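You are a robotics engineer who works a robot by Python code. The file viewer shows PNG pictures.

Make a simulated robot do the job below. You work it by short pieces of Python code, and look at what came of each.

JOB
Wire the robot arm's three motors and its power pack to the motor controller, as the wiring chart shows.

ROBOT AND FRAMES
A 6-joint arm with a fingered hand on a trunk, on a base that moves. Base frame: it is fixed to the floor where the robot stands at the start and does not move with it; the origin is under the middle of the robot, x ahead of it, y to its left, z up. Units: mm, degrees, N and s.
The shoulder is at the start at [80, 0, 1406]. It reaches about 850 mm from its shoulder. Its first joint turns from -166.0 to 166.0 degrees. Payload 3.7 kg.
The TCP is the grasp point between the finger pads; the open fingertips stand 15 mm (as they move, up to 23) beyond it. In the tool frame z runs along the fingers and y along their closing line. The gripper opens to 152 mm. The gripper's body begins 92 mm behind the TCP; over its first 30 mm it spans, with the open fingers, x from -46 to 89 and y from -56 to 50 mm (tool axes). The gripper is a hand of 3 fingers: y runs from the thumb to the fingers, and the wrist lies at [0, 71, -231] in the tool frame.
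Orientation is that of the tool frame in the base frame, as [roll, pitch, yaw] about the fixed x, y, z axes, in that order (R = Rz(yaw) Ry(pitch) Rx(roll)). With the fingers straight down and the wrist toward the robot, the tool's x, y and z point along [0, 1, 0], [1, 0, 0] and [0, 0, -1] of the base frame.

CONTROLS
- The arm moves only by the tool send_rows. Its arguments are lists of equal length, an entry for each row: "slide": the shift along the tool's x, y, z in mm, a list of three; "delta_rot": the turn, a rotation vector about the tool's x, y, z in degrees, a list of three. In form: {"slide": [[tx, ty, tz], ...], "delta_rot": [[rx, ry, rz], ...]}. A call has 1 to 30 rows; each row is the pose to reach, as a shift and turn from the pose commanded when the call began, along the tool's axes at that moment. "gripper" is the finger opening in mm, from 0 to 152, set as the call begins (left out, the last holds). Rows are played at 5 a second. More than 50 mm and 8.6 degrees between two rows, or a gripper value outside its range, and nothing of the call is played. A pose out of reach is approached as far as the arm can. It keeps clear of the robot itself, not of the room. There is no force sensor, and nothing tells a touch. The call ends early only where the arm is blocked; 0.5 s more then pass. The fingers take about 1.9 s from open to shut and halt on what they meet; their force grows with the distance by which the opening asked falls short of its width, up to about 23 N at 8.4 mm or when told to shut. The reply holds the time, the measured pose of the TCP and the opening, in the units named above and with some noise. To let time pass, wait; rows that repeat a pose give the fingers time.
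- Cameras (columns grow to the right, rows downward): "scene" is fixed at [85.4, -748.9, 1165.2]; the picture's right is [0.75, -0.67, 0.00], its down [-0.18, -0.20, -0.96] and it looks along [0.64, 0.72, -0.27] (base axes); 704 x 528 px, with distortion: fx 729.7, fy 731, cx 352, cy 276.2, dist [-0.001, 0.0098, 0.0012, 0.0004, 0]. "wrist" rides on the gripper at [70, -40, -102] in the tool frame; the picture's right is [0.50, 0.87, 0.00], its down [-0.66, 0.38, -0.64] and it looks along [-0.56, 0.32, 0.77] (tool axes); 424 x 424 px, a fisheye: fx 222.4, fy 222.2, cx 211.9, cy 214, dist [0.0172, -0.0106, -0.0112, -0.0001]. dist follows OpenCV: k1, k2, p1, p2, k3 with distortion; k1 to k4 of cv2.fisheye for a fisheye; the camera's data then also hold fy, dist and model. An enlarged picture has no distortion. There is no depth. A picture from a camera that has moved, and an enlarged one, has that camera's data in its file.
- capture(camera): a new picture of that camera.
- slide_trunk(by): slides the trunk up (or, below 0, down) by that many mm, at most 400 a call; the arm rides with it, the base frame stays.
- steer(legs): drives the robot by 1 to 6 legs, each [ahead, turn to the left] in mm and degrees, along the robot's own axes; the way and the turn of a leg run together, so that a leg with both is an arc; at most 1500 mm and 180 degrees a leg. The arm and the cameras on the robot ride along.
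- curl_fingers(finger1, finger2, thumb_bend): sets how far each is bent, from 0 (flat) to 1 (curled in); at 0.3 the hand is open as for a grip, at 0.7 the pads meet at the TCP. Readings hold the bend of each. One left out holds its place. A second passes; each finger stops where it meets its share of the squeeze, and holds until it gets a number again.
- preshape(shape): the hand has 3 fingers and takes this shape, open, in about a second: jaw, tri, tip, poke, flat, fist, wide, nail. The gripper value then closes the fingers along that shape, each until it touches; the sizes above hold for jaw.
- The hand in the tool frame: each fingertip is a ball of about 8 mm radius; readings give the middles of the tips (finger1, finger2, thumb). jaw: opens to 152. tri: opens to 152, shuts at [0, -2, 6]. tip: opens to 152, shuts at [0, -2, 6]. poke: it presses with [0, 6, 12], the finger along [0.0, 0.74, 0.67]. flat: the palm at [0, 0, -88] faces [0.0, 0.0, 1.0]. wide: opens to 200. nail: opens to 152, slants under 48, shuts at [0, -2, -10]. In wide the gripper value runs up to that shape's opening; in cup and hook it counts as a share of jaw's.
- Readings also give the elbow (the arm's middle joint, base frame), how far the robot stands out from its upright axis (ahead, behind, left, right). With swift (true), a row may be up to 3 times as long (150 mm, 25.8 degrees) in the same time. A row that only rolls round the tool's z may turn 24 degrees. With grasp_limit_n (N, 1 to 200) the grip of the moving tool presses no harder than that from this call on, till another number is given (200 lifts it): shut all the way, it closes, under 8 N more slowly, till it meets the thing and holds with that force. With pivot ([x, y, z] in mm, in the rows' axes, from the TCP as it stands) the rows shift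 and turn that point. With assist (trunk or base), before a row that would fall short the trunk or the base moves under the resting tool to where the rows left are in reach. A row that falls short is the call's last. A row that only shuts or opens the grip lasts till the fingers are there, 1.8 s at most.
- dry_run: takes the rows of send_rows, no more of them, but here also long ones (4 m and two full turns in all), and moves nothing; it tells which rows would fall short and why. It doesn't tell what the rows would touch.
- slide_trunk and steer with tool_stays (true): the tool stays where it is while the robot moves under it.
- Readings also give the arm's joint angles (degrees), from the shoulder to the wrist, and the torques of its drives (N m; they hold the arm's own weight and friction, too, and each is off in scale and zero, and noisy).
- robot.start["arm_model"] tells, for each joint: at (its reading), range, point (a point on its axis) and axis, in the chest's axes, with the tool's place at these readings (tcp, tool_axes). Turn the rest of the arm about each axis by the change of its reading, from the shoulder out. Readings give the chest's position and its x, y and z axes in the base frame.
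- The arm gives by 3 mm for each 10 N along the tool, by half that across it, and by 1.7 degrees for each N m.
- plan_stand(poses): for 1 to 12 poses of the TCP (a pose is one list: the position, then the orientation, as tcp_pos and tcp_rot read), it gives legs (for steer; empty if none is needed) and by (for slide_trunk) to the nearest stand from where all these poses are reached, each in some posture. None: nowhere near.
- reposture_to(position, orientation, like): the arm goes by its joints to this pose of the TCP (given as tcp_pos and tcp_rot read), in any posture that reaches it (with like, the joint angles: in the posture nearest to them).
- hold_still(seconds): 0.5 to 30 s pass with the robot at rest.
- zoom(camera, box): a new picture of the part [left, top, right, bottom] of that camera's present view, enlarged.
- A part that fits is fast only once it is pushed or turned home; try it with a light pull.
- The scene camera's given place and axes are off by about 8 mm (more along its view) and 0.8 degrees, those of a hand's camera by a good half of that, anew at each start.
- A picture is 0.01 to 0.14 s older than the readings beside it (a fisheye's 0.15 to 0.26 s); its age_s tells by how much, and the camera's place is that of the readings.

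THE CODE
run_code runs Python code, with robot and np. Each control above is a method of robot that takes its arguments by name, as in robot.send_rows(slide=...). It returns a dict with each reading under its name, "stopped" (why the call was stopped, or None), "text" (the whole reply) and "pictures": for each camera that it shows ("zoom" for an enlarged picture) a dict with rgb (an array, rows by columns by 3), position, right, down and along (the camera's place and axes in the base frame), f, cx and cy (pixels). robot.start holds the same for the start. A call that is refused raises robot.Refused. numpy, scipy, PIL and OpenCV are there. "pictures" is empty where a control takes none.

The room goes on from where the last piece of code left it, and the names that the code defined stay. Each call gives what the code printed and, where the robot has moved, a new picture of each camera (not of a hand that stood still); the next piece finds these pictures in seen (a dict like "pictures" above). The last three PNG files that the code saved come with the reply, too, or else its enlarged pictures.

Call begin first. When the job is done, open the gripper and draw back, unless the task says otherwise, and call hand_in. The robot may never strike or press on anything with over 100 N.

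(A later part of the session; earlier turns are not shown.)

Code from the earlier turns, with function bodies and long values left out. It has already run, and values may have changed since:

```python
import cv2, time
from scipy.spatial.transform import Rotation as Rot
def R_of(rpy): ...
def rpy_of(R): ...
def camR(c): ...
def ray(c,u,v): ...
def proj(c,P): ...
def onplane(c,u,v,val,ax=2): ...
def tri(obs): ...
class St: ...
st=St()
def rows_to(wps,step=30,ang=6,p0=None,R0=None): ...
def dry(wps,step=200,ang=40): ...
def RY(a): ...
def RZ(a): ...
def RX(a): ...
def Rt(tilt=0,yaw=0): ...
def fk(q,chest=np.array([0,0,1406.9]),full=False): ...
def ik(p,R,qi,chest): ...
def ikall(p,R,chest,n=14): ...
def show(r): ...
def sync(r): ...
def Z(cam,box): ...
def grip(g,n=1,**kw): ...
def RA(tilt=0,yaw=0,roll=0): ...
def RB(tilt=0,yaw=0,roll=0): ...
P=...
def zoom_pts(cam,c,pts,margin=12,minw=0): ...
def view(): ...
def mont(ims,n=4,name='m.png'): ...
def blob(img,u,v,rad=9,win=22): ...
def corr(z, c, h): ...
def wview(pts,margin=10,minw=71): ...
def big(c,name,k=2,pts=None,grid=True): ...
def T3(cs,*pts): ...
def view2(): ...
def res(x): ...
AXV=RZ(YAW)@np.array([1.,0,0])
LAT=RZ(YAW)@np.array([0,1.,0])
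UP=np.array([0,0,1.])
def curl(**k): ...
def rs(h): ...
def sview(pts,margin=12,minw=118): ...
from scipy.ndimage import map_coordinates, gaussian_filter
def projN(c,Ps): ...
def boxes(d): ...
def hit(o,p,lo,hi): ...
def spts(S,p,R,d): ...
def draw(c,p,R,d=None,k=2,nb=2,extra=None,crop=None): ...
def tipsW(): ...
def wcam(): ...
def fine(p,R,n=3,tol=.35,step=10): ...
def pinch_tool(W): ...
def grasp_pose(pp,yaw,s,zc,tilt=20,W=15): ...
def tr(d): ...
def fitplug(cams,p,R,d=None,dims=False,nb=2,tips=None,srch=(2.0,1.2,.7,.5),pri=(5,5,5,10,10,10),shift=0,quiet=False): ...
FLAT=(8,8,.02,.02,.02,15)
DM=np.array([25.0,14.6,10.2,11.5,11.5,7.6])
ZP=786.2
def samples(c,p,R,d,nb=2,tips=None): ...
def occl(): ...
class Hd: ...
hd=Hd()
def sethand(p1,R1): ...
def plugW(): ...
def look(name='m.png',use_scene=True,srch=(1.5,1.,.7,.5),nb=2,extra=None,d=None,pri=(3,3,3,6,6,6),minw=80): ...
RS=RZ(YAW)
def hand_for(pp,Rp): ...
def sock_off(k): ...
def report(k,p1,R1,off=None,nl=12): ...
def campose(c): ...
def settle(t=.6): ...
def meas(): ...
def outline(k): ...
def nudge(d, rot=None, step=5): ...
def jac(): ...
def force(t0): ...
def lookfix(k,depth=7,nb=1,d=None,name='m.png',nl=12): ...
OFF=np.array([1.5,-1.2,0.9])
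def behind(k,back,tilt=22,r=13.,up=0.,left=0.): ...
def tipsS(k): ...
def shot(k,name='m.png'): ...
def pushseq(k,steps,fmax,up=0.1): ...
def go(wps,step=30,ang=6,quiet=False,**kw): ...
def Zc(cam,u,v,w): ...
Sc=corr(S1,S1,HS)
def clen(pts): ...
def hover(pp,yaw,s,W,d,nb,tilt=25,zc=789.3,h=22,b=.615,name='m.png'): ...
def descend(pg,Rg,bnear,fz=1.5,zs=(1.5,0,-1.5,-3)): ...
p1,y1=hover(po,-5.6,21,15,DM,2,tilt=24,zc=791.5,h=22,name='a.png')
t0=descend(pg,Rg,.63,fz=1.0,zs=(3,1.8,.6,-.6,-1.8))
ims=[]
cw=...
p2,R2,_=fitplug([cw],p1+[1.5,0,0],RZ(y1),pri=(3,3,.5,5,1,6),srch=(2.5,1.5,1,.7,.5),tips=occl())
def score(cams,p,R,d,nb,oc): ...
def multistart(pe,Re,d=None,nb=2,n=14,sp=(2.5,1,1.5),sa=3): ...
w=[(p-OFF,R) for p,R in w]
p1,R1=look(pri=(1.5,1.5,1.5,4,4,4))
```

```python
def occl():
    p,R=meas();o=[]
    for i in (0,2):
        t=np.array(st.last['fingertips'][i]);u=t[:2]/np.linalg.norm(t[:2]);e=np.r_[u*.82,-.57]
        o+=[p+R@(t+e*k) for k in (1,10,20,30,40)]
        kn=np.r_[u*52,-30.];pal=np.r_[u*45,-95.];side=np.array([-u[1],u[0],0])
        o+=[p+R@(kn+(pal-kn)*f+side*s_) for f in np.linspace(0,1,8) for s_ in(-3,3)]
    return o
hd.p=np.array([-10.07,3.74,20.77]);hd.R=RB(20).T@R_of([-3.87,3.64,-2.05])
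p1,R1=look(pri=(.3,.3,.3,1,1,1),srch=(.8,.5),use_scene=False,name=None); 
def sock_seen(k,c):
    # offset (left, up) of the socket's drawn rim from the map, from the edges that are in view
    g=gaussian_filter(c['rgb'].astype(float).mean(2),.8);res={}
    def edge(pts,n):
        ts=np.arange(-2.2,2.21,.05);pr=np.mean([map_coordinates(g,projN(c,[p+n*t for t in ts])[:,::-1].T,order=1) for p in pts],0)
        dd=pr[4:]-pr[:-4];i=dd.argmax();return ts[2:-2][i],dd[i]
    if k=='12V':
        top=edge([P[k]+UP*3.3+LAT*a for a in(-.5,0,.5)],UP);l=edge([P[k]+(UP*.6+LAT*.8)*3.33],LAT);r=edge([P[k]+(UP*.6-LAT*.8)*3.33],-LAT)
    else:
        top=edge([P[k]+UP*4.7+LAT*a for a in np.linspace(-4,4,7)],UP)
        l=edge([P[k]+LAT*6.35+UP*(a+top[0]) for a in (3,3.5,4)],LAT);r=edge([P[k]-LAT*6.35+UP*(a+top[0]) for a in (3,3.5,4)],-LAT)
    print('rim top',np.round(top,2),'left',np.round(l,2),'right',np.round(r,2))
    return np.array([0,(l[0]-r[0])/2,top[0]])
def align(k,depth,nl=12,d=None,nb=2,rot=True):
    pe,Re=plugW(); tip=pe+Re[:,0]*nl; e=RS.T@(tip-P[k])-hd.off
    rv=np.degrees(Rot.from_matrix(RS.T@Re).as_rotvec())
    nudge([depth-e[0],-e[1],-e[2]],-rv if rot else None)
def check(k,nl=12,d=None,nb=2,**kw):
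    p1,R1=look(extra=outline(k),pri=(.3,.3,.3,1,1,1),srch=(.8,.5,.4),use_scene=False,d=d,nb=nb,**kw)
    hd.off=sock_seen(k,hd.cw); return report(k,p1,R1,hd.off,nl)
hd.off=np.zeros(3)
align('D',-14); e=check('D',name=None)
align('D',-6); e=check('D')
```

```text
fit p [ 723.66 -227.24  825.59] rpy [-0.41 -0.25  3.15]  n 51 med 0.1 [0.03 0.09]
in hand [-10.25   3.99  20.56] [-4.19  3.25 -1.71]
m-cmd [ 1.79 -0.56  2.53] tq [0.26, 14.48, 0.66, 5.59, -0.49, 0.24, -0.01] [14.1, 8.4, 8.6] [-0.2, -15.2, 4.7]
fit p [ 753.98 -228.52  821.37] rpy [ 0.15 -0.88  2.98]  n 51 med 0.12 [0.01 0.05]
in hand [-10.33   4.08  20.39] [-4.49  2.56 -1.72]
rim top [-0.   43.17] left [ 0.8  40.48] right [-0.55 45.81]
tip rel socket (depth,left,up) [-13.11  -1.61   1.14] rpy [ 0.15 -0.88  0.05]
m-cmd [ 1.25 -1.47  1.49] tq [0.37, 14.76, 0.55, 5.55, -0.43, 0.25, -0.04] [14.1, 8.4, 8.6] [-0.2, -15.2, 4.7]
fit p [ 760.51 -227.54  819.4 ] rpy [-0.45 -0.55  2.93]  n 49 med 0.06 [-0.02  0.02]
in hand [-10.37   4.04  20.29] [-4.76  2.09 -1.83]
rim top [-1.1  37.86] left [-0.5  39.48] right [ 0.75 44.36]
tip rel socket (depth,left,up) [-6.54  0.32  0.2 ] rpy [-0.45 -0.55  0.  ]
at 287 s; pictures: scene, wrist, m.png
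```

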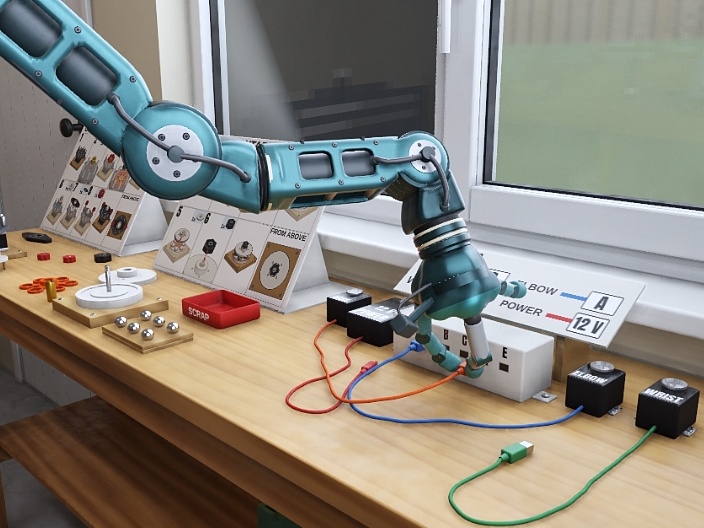

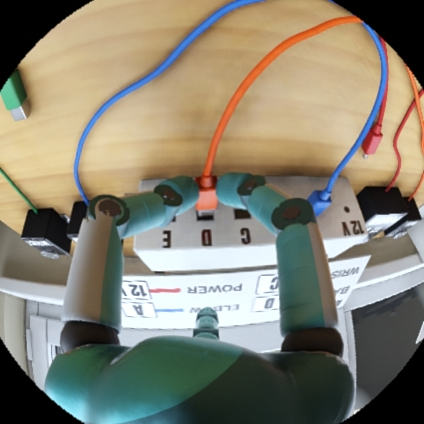

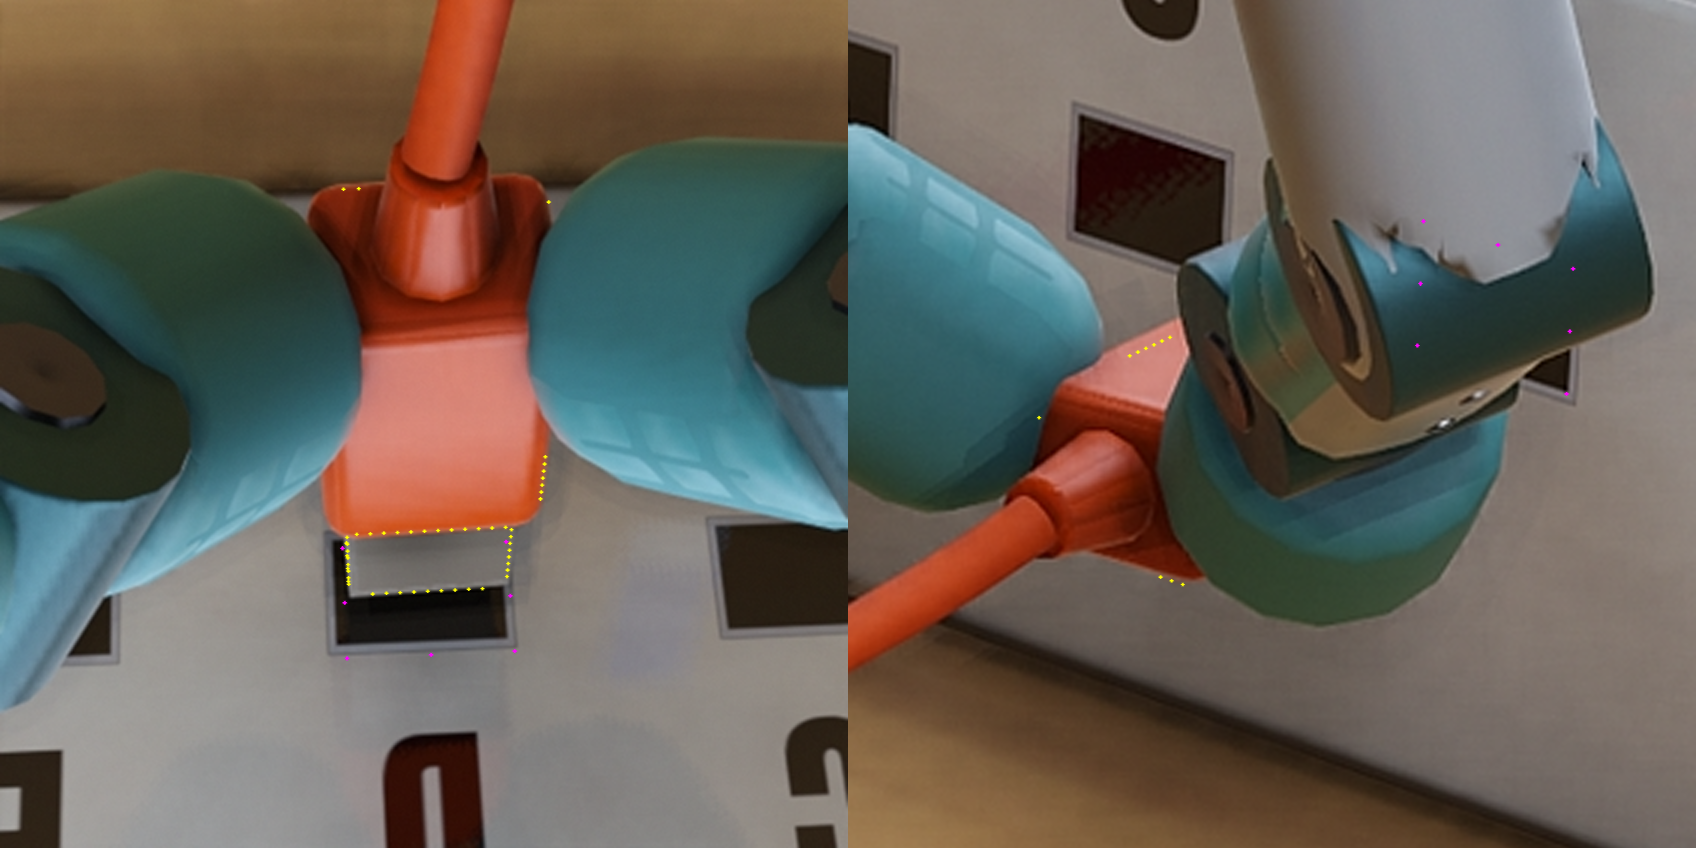

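```python
t0=np.array(st.last['joint torques'])
def insseq(k,steps,fmax,left=0,up=0):
    ims=[]
    for dx in steps:
        nudge([dx,left,up],step=1.5); F=force(t0); print('F',F,tipsS(k).ravel()); left=up=0
        cw,cs_=shot(k,None); u=projN(cs_,[P[k]-AXV*18])[0].astype(int)
        ims.append(np.vstack([cw['rgb'],cv2.resize(cs_['rgb'][u[1]-130:u[1]+130,u[0]-130:u[0]+130],(424,424))]))
        if F[0]>fmax: break
    mont(ims,4,'a.png')
insseq('D',[6,3,3],4,left=-.3)
```

```text
m-cmd [ 1.89 -0.71  1.39] tq [0.4, 15.33, 0.04, 5.31, -0.5, 0.21, -0.02] [14.1, 8.4, 8.6] [-0.2, -15.2, 4.7]
F [-0.02 -0.09  0.54] [-34.48  15.14   3.49 -34.49 -12.67   5.23]
m-cmd [ 0.92 -0.6   1.62] tq [-0.45, 16.04, 0.45, 6.0, -0.26, 0.7, 0.15] [14.1, 8.4, 8.6] [-0.2, -15.2, 4.7]
F [2.33 0.34 0.3 ] [-32.46  15.26   3.75 -32.51 -12.55   5.48]
m-cmd [-0.1  -1.66  1.07] tq [-0.81, 17.08, 0.3, 6.09, -0.14, 0.94, 0.35] [14.1, 8.4, 8.6] [-0.2, -15.2, 4.7]
F [3.75 0.32 0.59] [-30.48  14.21   3.21 -30.53 -13.61   4.91]
at 291 s; pictures: scene, wrist, a.png
```

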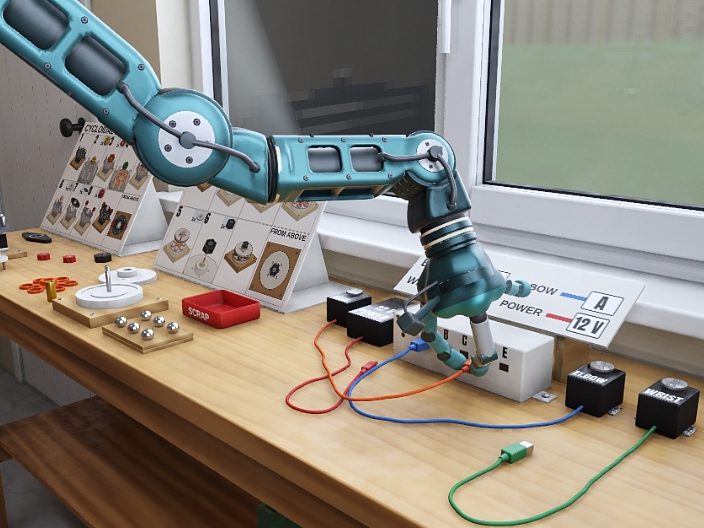

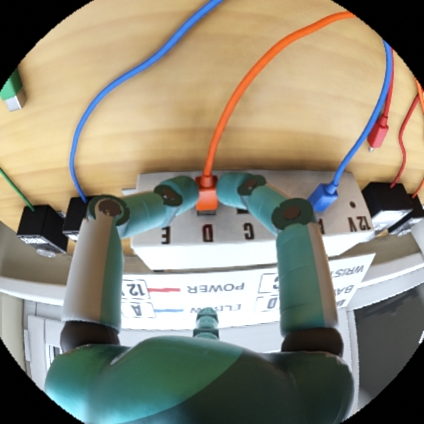

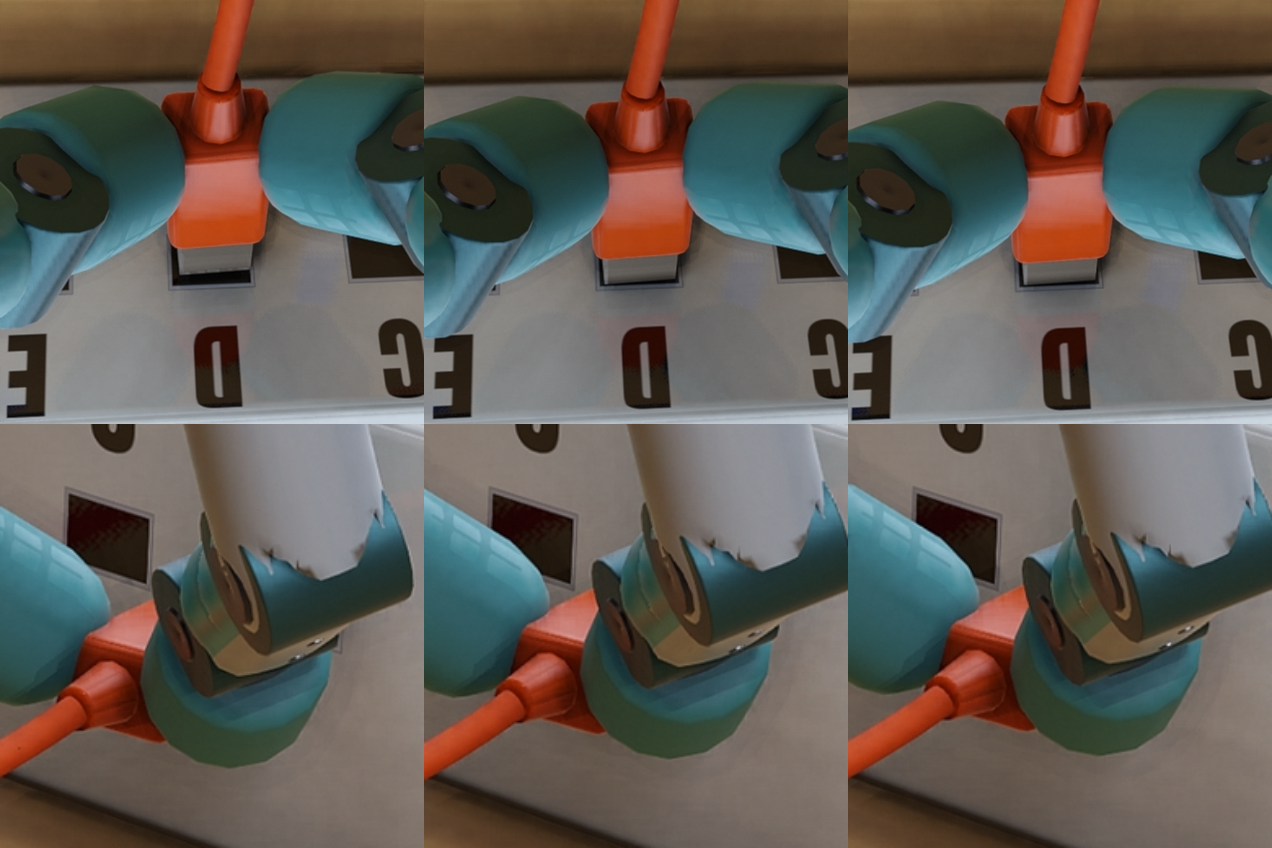

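```python
insseq('D',[2.5,2.5,2.5],6.5,left=-.4)
```

```text
m-cmd [-0.74 -0.86  3.11] tq [-1.14, 17.21, 0.43, 6.23, -0.04, 1.24, 0.35] [14.1, 8.4, 8.6] [-0.2, -15.2, 4.7]
F [ 5.12  0.27 -0.24] [-28.6   14.6    5.23 -28.67 -13.22   6.96]
m-cmd [-0.7  -0.4   2.58] tq [-1.33, 17.94, 0.35, 6.68, 0.07, 1.45, 0.47] [14.1, 8.4, 8.6] [-0.2, -15.2, 4.7]
F [5.96 0.25 0.36] [-26.08  15.07   4.72 -26.18 -12.74   6.43]
m-cmd [-1.84 -1.41  1.48] tq [-1.94, 18.87, 0.14, 6.96, 0.34, 1.99, 0.73] [14.1, 8.4, 8.6] [-0.2, -15.2, 4.7]
F [ 8.81  0.05 -0.57] [-24.78  14.06   3.64 -24.81 -13.76   5.35]
at 295 s; pictures: scene, wrist, a.png
```

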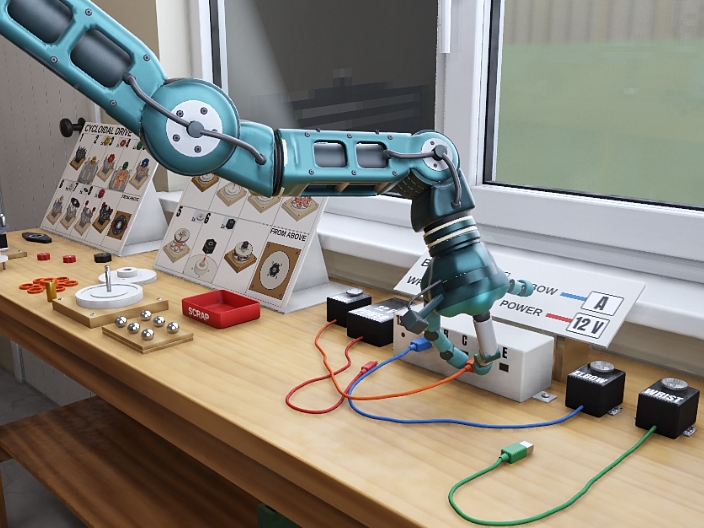

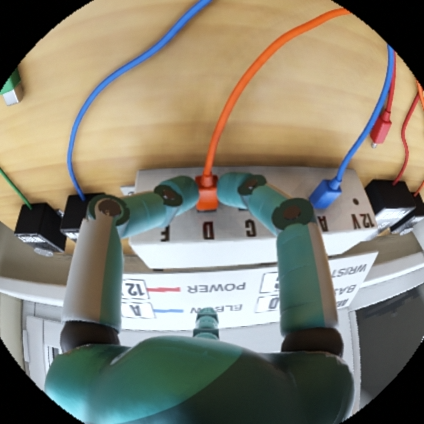

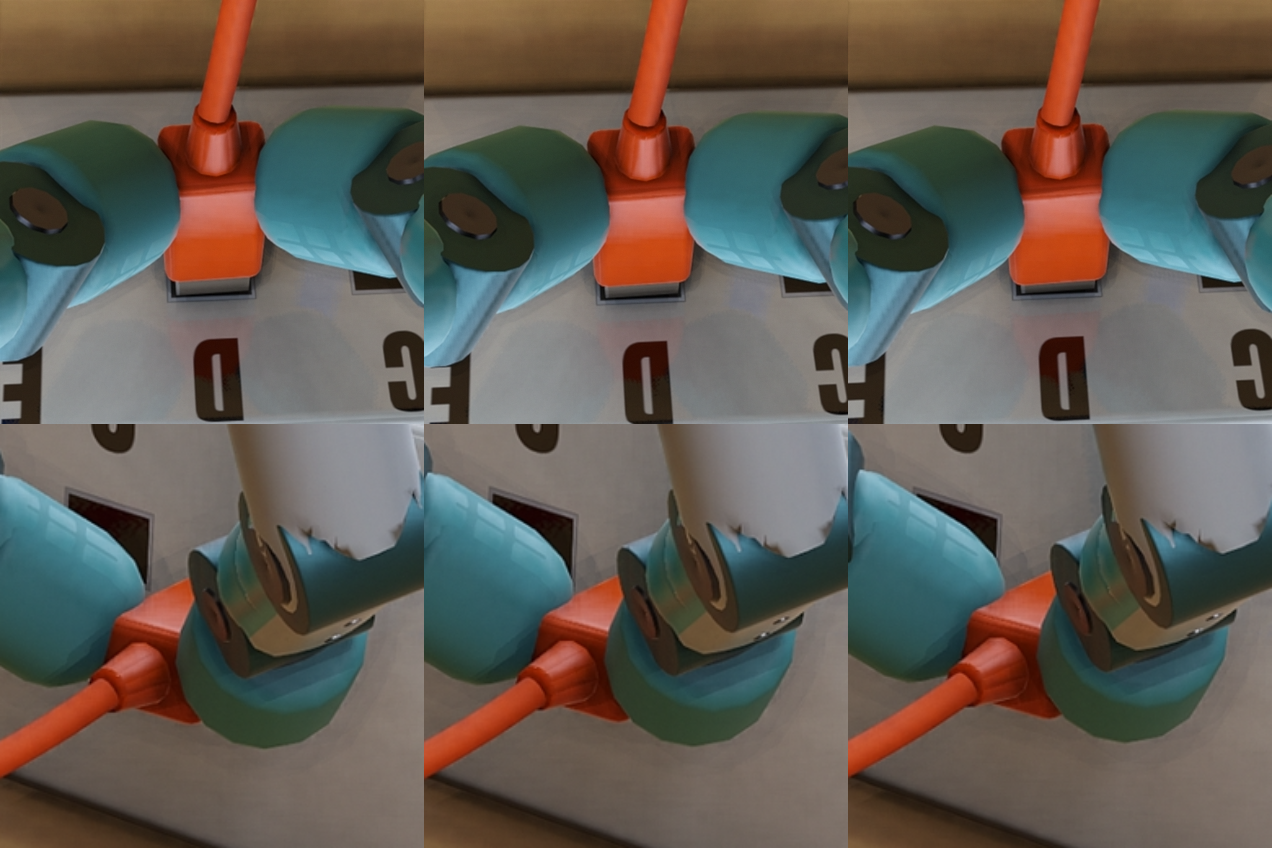

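```python
insseq('D',[2.5,2.5,2.5],13.5)
```

```text
m-cmd [-0.8  -1.46  1.58] tq [-0.41, 18.38, 0.39, 6.33, -0.17, 1.28, 0.46] [13.5, 7.0, 6.5] [0.8, -13.6, 3.6]
F [ 4.46 -0.67  1.51] [-22.1   12.33   5.46 -21.79 -12.02   6.57]
m-cmd [-3.5  -2.07  2.7 ] tq [-1.76, 19.03, 0.31, 6.89, 0.24, 1.8, 0.56] [13.5, 7.0, 6.5] [0.8, -13.6, 3.6]
F [7.18 0.52 1.02] [-22.34  11.72   6.6  -22.   -12.63   7.69]
m-cmd [-1.96  0.06  1.06] tq [-1.11, 18.03, 0.25, 6.76, 0.01, 1.38, 0.5] [11.9, 6.9, 6.5] [-0.5, -11.9, 3.2]
F [5.16 0.26 1.12] [-17.05  12.95   5.39 -16.29  -9.72   7.25]
at 299 s; pictures: scene, wrist, a.png
```

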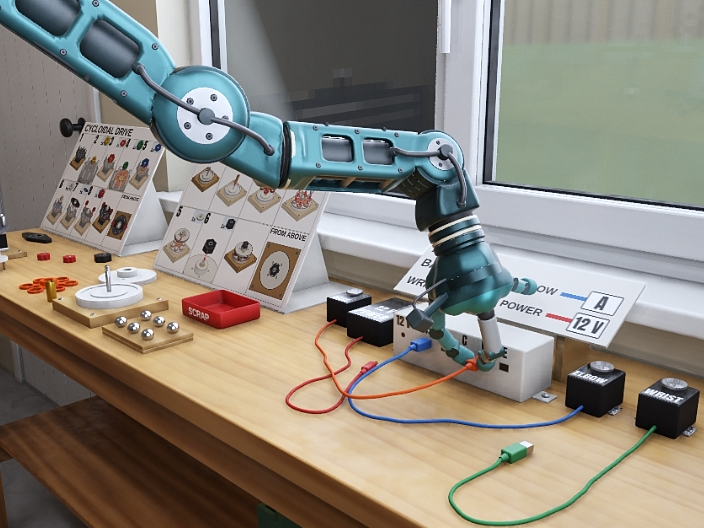

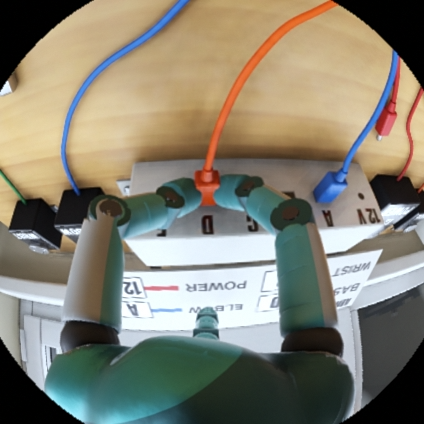

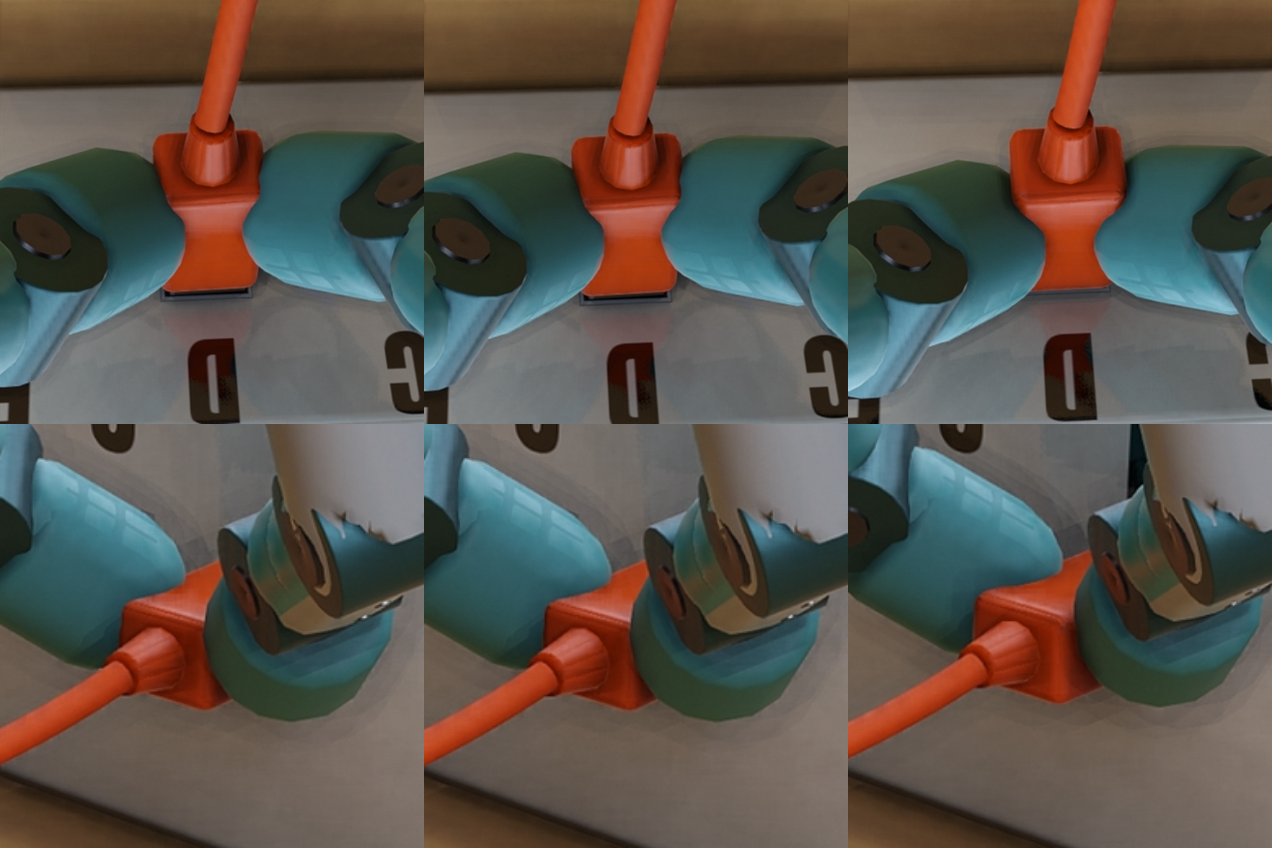

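```python
nudge([-2.5,0,0],step=1.5); curl(finger1=.63,thumb_bend=.63)
go([behind('D',30,r=17,up=3),behind('D',45,r=10,up=0.3)],step=6,ang=3,quiet=True); settle(); print(tipsS('D').ravel())
curl(finger1=.68,thumb_bend=.68); settle(); print(tipsS('D').ravel()); t0=np.array(st.last['joint torques'])
shot('D')
```

```text
m-cmd [ 0.47 -0.31  2.96] tq [0.01, 17.47, 0.16, 6.45, -0.3, 0.67, 0.19] [11.9, 6.9, 6.5] [-0.5, -11.9, 3.2]
{'finger1': 0.63, 'thumb_bend': 0.63} [0.63, 0.0, 0.63] [[18.5, 10.7, 5.8], [-102.0, 60.3, -15.8], [-0.2, -22.0, 6.5]] 22.7
[-50.32  19.28  -0.69 -50.17 -18.39  -1.47]
{'finger1': 0.68, 'thumb_bend': 0.68} [0.67, 0.0, 0.68] [[11.8, 7.1, 7.3], [-102.0, 60.3, -15.8], [-0.1, -12.1, 6.0]] 6.9
[-46.15  12.92  -0.7  -45.96  -9.66   0.73]
at 306 s; pictures: scene, wrist, m.png
```

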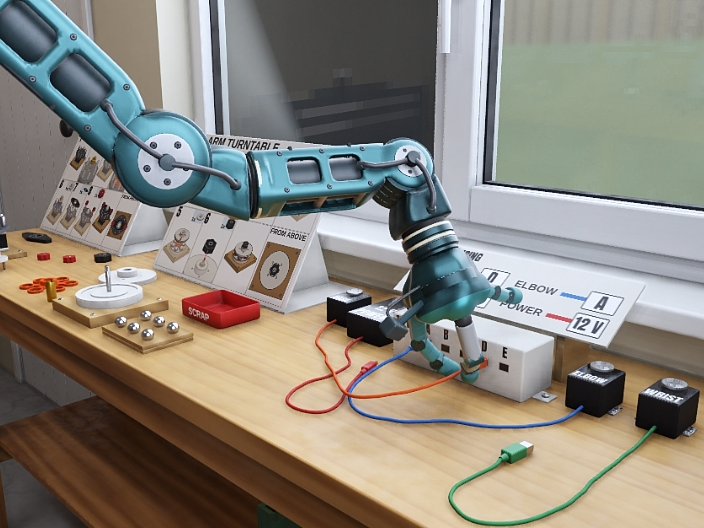

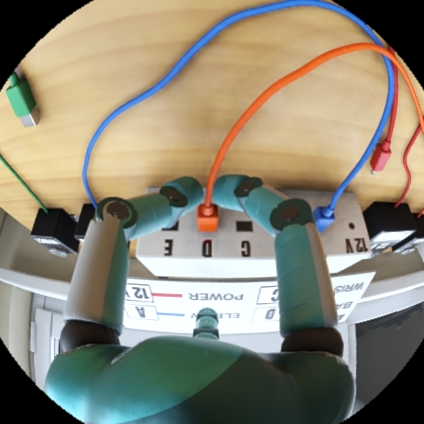

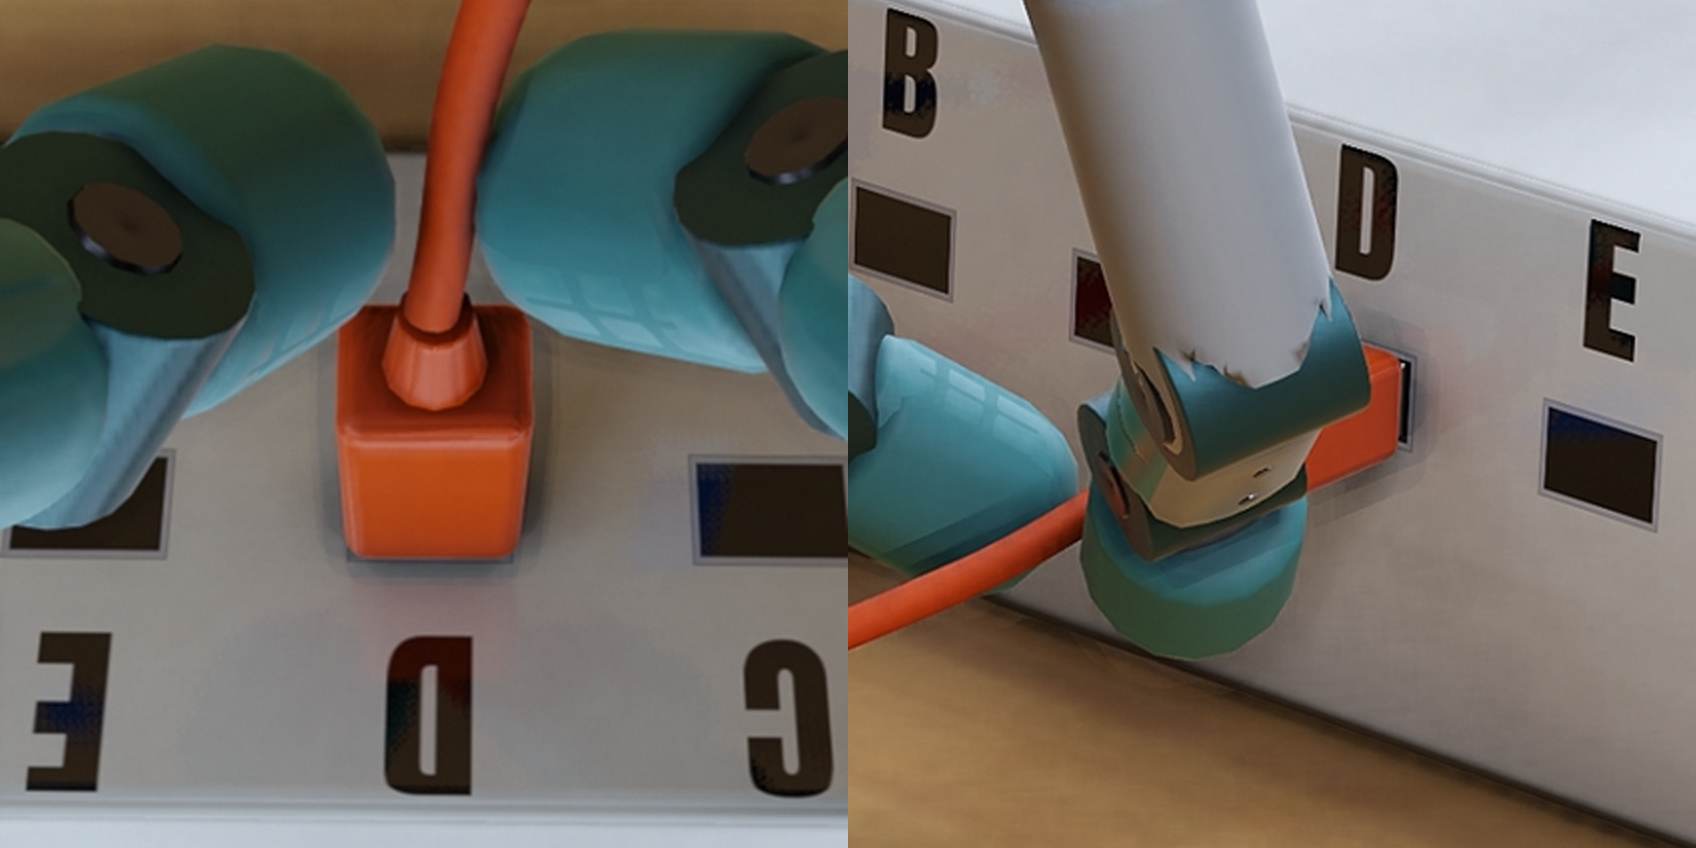

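```python
nudge([7,-.5,-.5],step=2); curl(finger1=.705,thumb_bend=.705); settle(); print(force(t0),tipsS('D').ravel())
pushseq('D',[4,3,3,3],12)
```

```text
m-cmd [ 1.19 -1.05  1.22] tq [0.32, 14.84, 0.4, 5.55, -0.59, 0.26, 0.03] [11.6, 7.2, 6.5] [-0.1, -12.1, 6.0]
{'finger1': 0.705, 'thumb_bend': 0.705} [0.69, 0.0, 0.7] [[9.1, 4.8, 6.7], [-102.0, 60.3, -15.8], [-0.2, -7.5, 6.4]] 0.8
[1.84 0.82 1.77] [-38.27   8.67   0.2  -38.09  -7.95  -0.28]
m-cmd [-3.08 -1.24  1.33] tq [-1.76, 18.92, 0.59, 7.35, 0.09, 1.9, 0.65] [7.7, 5.4, 5.7] [-0.6, -9.0, 6.2]
F [7.47 0.68 0.26] [-37.71   8.08   1.33 -37.55  -8.54   0.81]
m-cmd [-0.61 -0.71  0.26] tq [-0.99, 18.38, 0.8, 6.55, -0.23, 1.15, 0.44] [9.4, 5.8, 6.5] [0.1, -8.7, 7.6]
F [3.88 0.96 1.9 ] [-33.12   9.8   -0.66 -31.96  -7.4   -1.42]
m-cmd [-3.55 -0.6  -0.61] tq [-1.92, 19.53, -0.08, 8.22, 0.05, 1.89, 0.68] [10.5, 5.4, 7.5] [0.5, -9.6, 7.1]
F [6.7  1.36 2.52] [-33.79  10.11  -2.59 -32.85  -7.88  -1.81]
m-cmd [-5.   -0.42  0.16] tq [-2.16, 21.09, 0.33, 8.19, -0.03, 2.52, 0.9] [9.9, 6.6, 6.9] [0.2, -11.1, 6.8]
F [9.93 0.12 1.46] [-31.44  11.05  -0.53 -31.9   -9.13  -0.66]
at 316 s; pictures: scene, wrist, a.png
```

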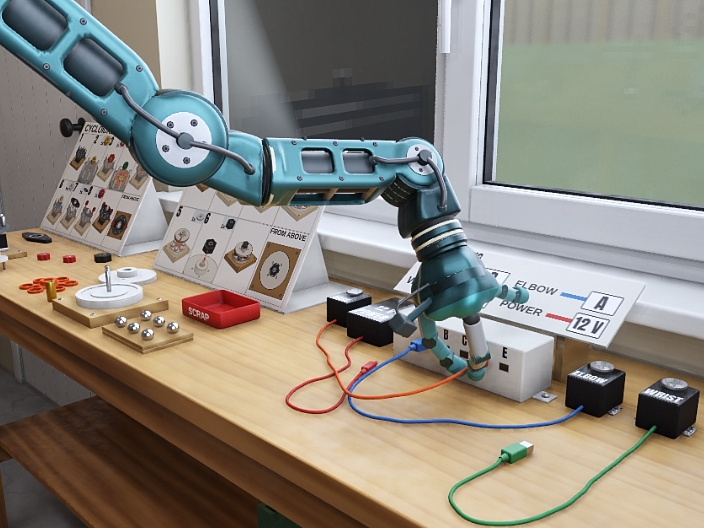

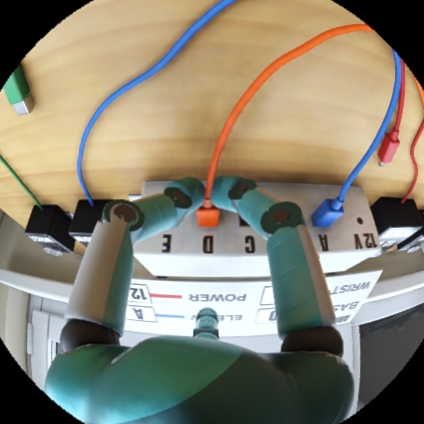

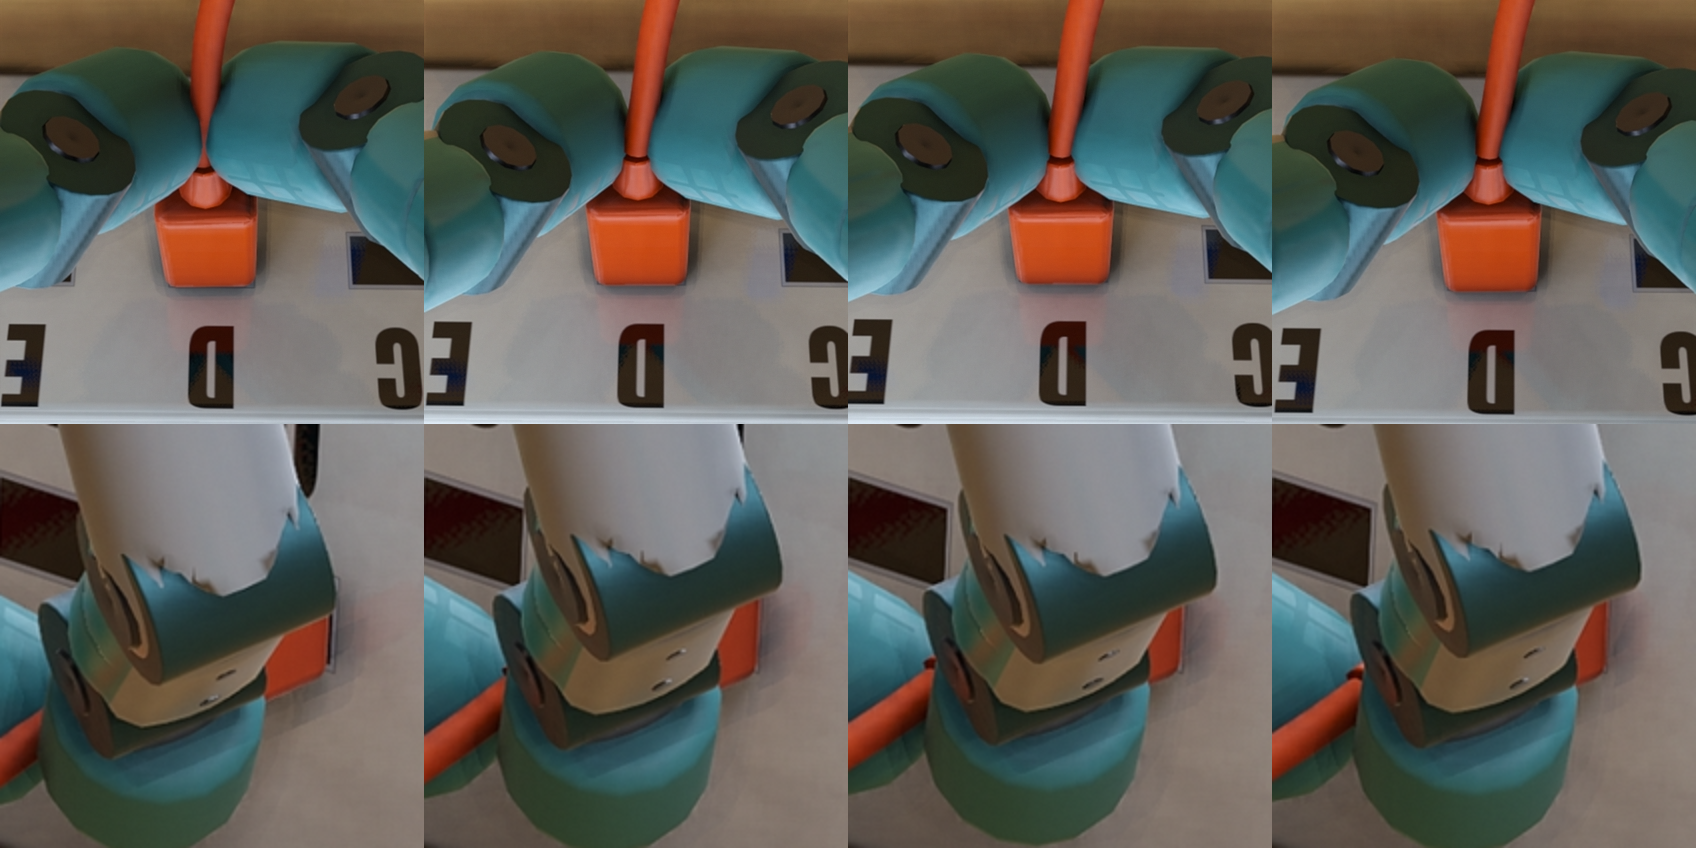

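```python
nudge([4,0,.4],step=1.5); print(force(t0))
def release(k,un=8):
    nudge([-un,0,0],step=2); print('F',force(t0)); curl(finger1=.64,thumb_bend=.64)
    go([(st.p-AXV*8+UP*4,None),(st.p-AXV*15+UP*45,None)],step=6,quiet=True); settle()
release('D')
b=sview([P['A']-AXV*20,P['D']-AXV*20],minw=118); big(b,'a.png',1.5)
```

```text
m-cmd [-8.74 -0.47 -0.66] tq [-4.05, 23.6, 0.36, 9.56, 0.74, 3.97, 1.43] [8.6, 4.5, 8.1] [-0.1, -10.1, 8.2]
[17.17  0.29 -0.15]
m-cmd [-2.06 -2.09  0.63] tq [-1.51, 18.66, 0.17, 7.11, -0.1, 1.34, 0.53] [9.8, 5.9, 7.6] [-0.8, -9.7, 7.0]
F [4.59 1.58 2.34]
{'finger1': 0.64, 'thumb_bend': 0.64} [0.64, 0.0, 0.64] [[17.2, 10.8, 6.1], [-102.0, 60.3, -15.8], [-0.4, -19.9, 7.9]] 19.6
at 323 s; pictures: scene, wrist, a.png
```

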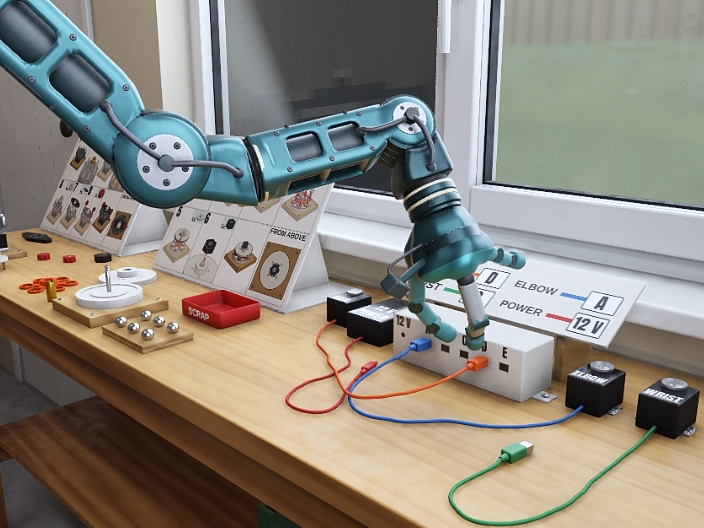

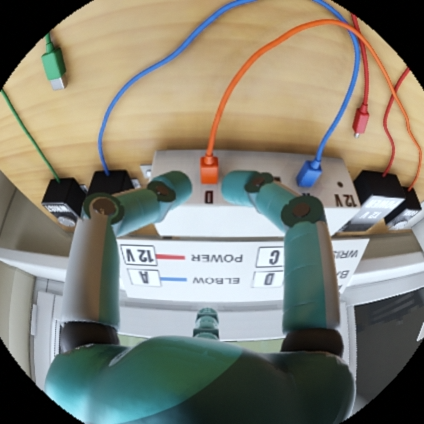

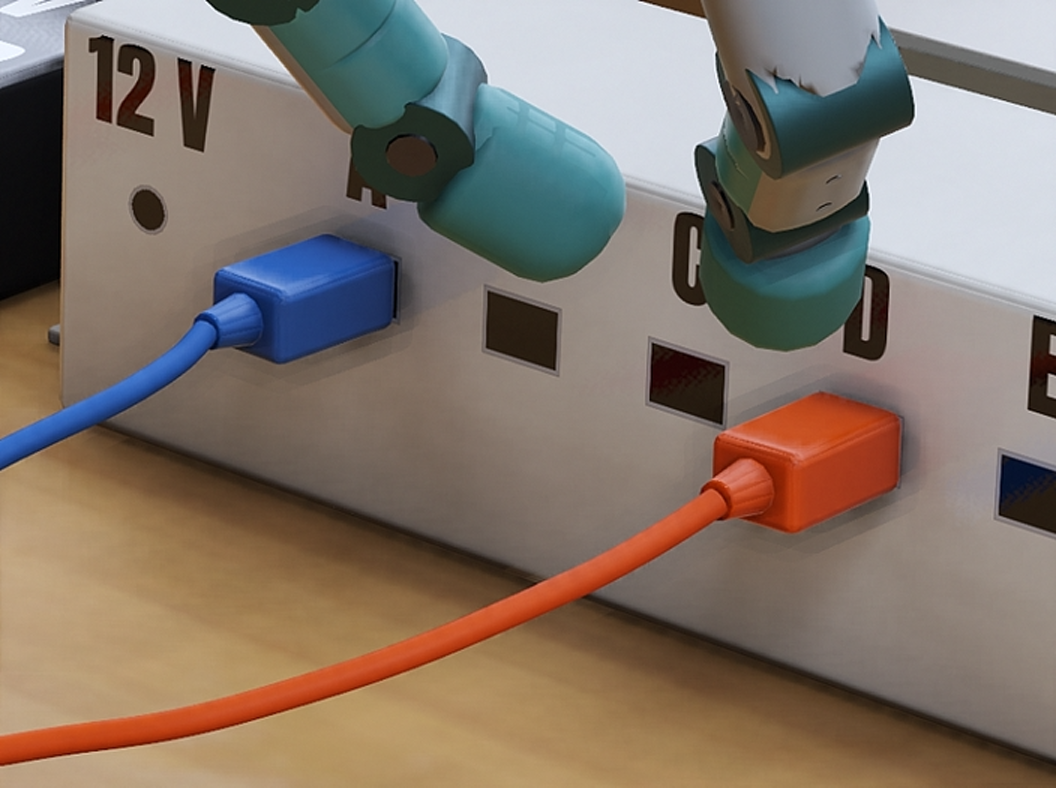

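```python
curl(finger1=.615,thumb_bend=.615)
pgn=onplane(Sc,524,449,790);pgn[2]=ZP;print(pgn)
pg,Rg=grasp_pose(pgn,-5,21,791.5,24,15)
print(dry([(pg+[10,30,65],Rg),(pg,Rg)],30,8)[:150])
go([(pg+[10,30,65],Rg),(pg+[0,0,45],Rg)],step=20,quiet=True); settle()
cw=wview([pgn-[8,0,0]],minw=90);cs_=sview([pgn])
pgn,Rn,_=fitplug([cw,cs_],pgn,RZ(-5),pri=FLAT,srch=(5,4,3,2,1.2,.7,.5),shift=.5,tips=occl())
mont([draw(cw,pgn,Rn,crop=700),draw(cs_,pgn,Rn,crop=700)],2)
```

```text
{'finger1': 0.615, 'thumb_bend': 0.615} [0.61, 0.0, 0.62] [[21.6, 12.0, 7.9], [-102.0, 60.3, -15.8], [0.4, -25.7, 6.8]] 29.0
[ 677.32 -360.64  786.2 ]
every row is in reach
fingertips at the last pose, as now bent (base frame): [[656.0, -337.0, 790.0], [765.0, -369.0, 864.0], [652.0, -381.0, 790.0]]
fit p [ 682.16 -355.57  786.2 ] rpy [-0.    0.   -3.41]  n 197 med 0.08 [-0.42  0.51 -0.79  0.18]
at 327 s; pictures: scene, wrist, m.png
```

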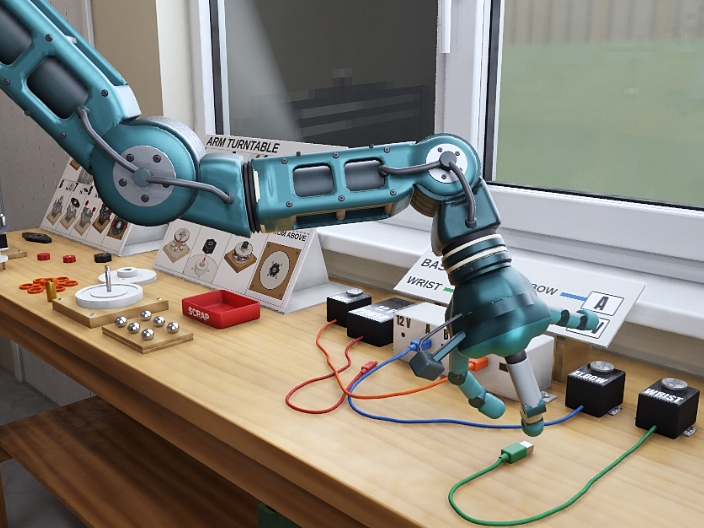

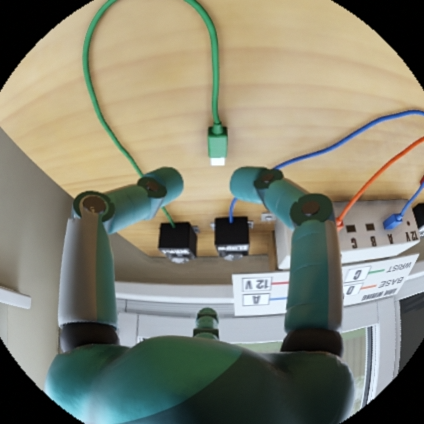

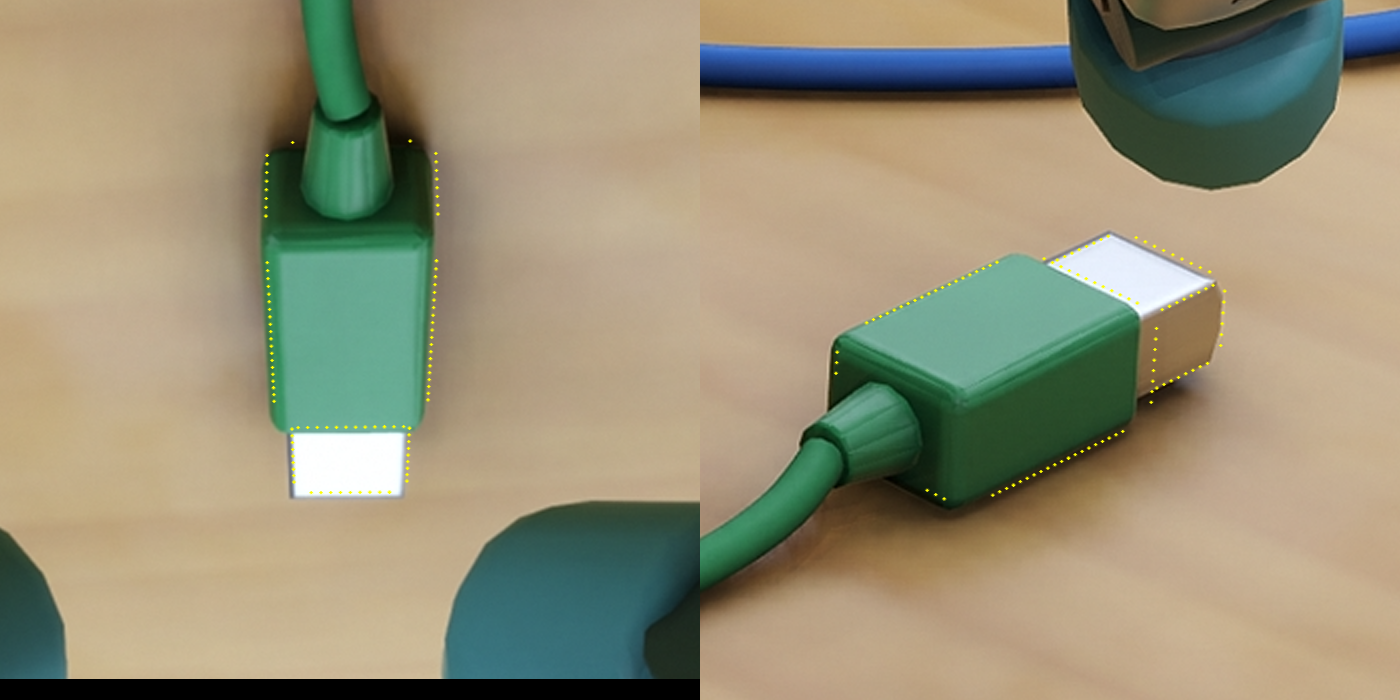

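```python
p1,y1=hover(pgn,-3.4,21.3,15,DM,2,tilt=24,zc=791.5,h=22,name='a.png')
pg,Rg=grasp_pose(p1,y1,21.3,791.5,24,15)
t0=descend(pg,Rg,.63,fz=1.5,zs=(3,1.8,.6,-.6,-1.8,-3))
print((tipsW()[[0,2]]-p1)@RZ(y1))
cw=wview([p1-[8,0,0]],minw=100); cs_=sview([p1]); mont([big(cw,None,1.5,tipsW()),big(cs_,None,1.2,tipsW())],2)
```

```text
fit p [ 681.04 -354.85  786.2 ] rpy [ 0.   0.  -3.4]  n 93 med 0.06 
m-cmd [ 0.92 -1.05  1.23]
err [ 0.82 -1.49 -0.49]
{'finger1': 0.63, 'thumb_bend': 0.63} [0.63, 0.0, 0.64] [[18.6, 11.1, 6.4], [-102.0, 60.3, -15.8], [-0.6, -22.0, 7.2]] 22.8
3 F [-0.73  0.42  1.41] [ 658.6  -335.73  793.57  766.24 -359.79  866.32  656.77 -373.95  792.84]
1.8 F [-0.33  0.93  1.11] [ 659.86 -334.85  793.66  767.44 -358.87  866.52  658.03 -373.07  792.94]
0.6 F [-0.64  0.3   0.59] [ 659.3  -336.09  792.29  766.92 -360.12  865.07  656.81 -372.51  792.66]
-0.6 F [ 0.68  1.25 -1.84] [ 660.14 -336.18  793.61  767.23 -359.88  864.59  657.09 -372.31  792.24]
[[-21.97  17.4    7.41]
 [-22.87 -18.84   6.04]]
at 336 s; pictures: scene, wrist, a.png, m.png
```

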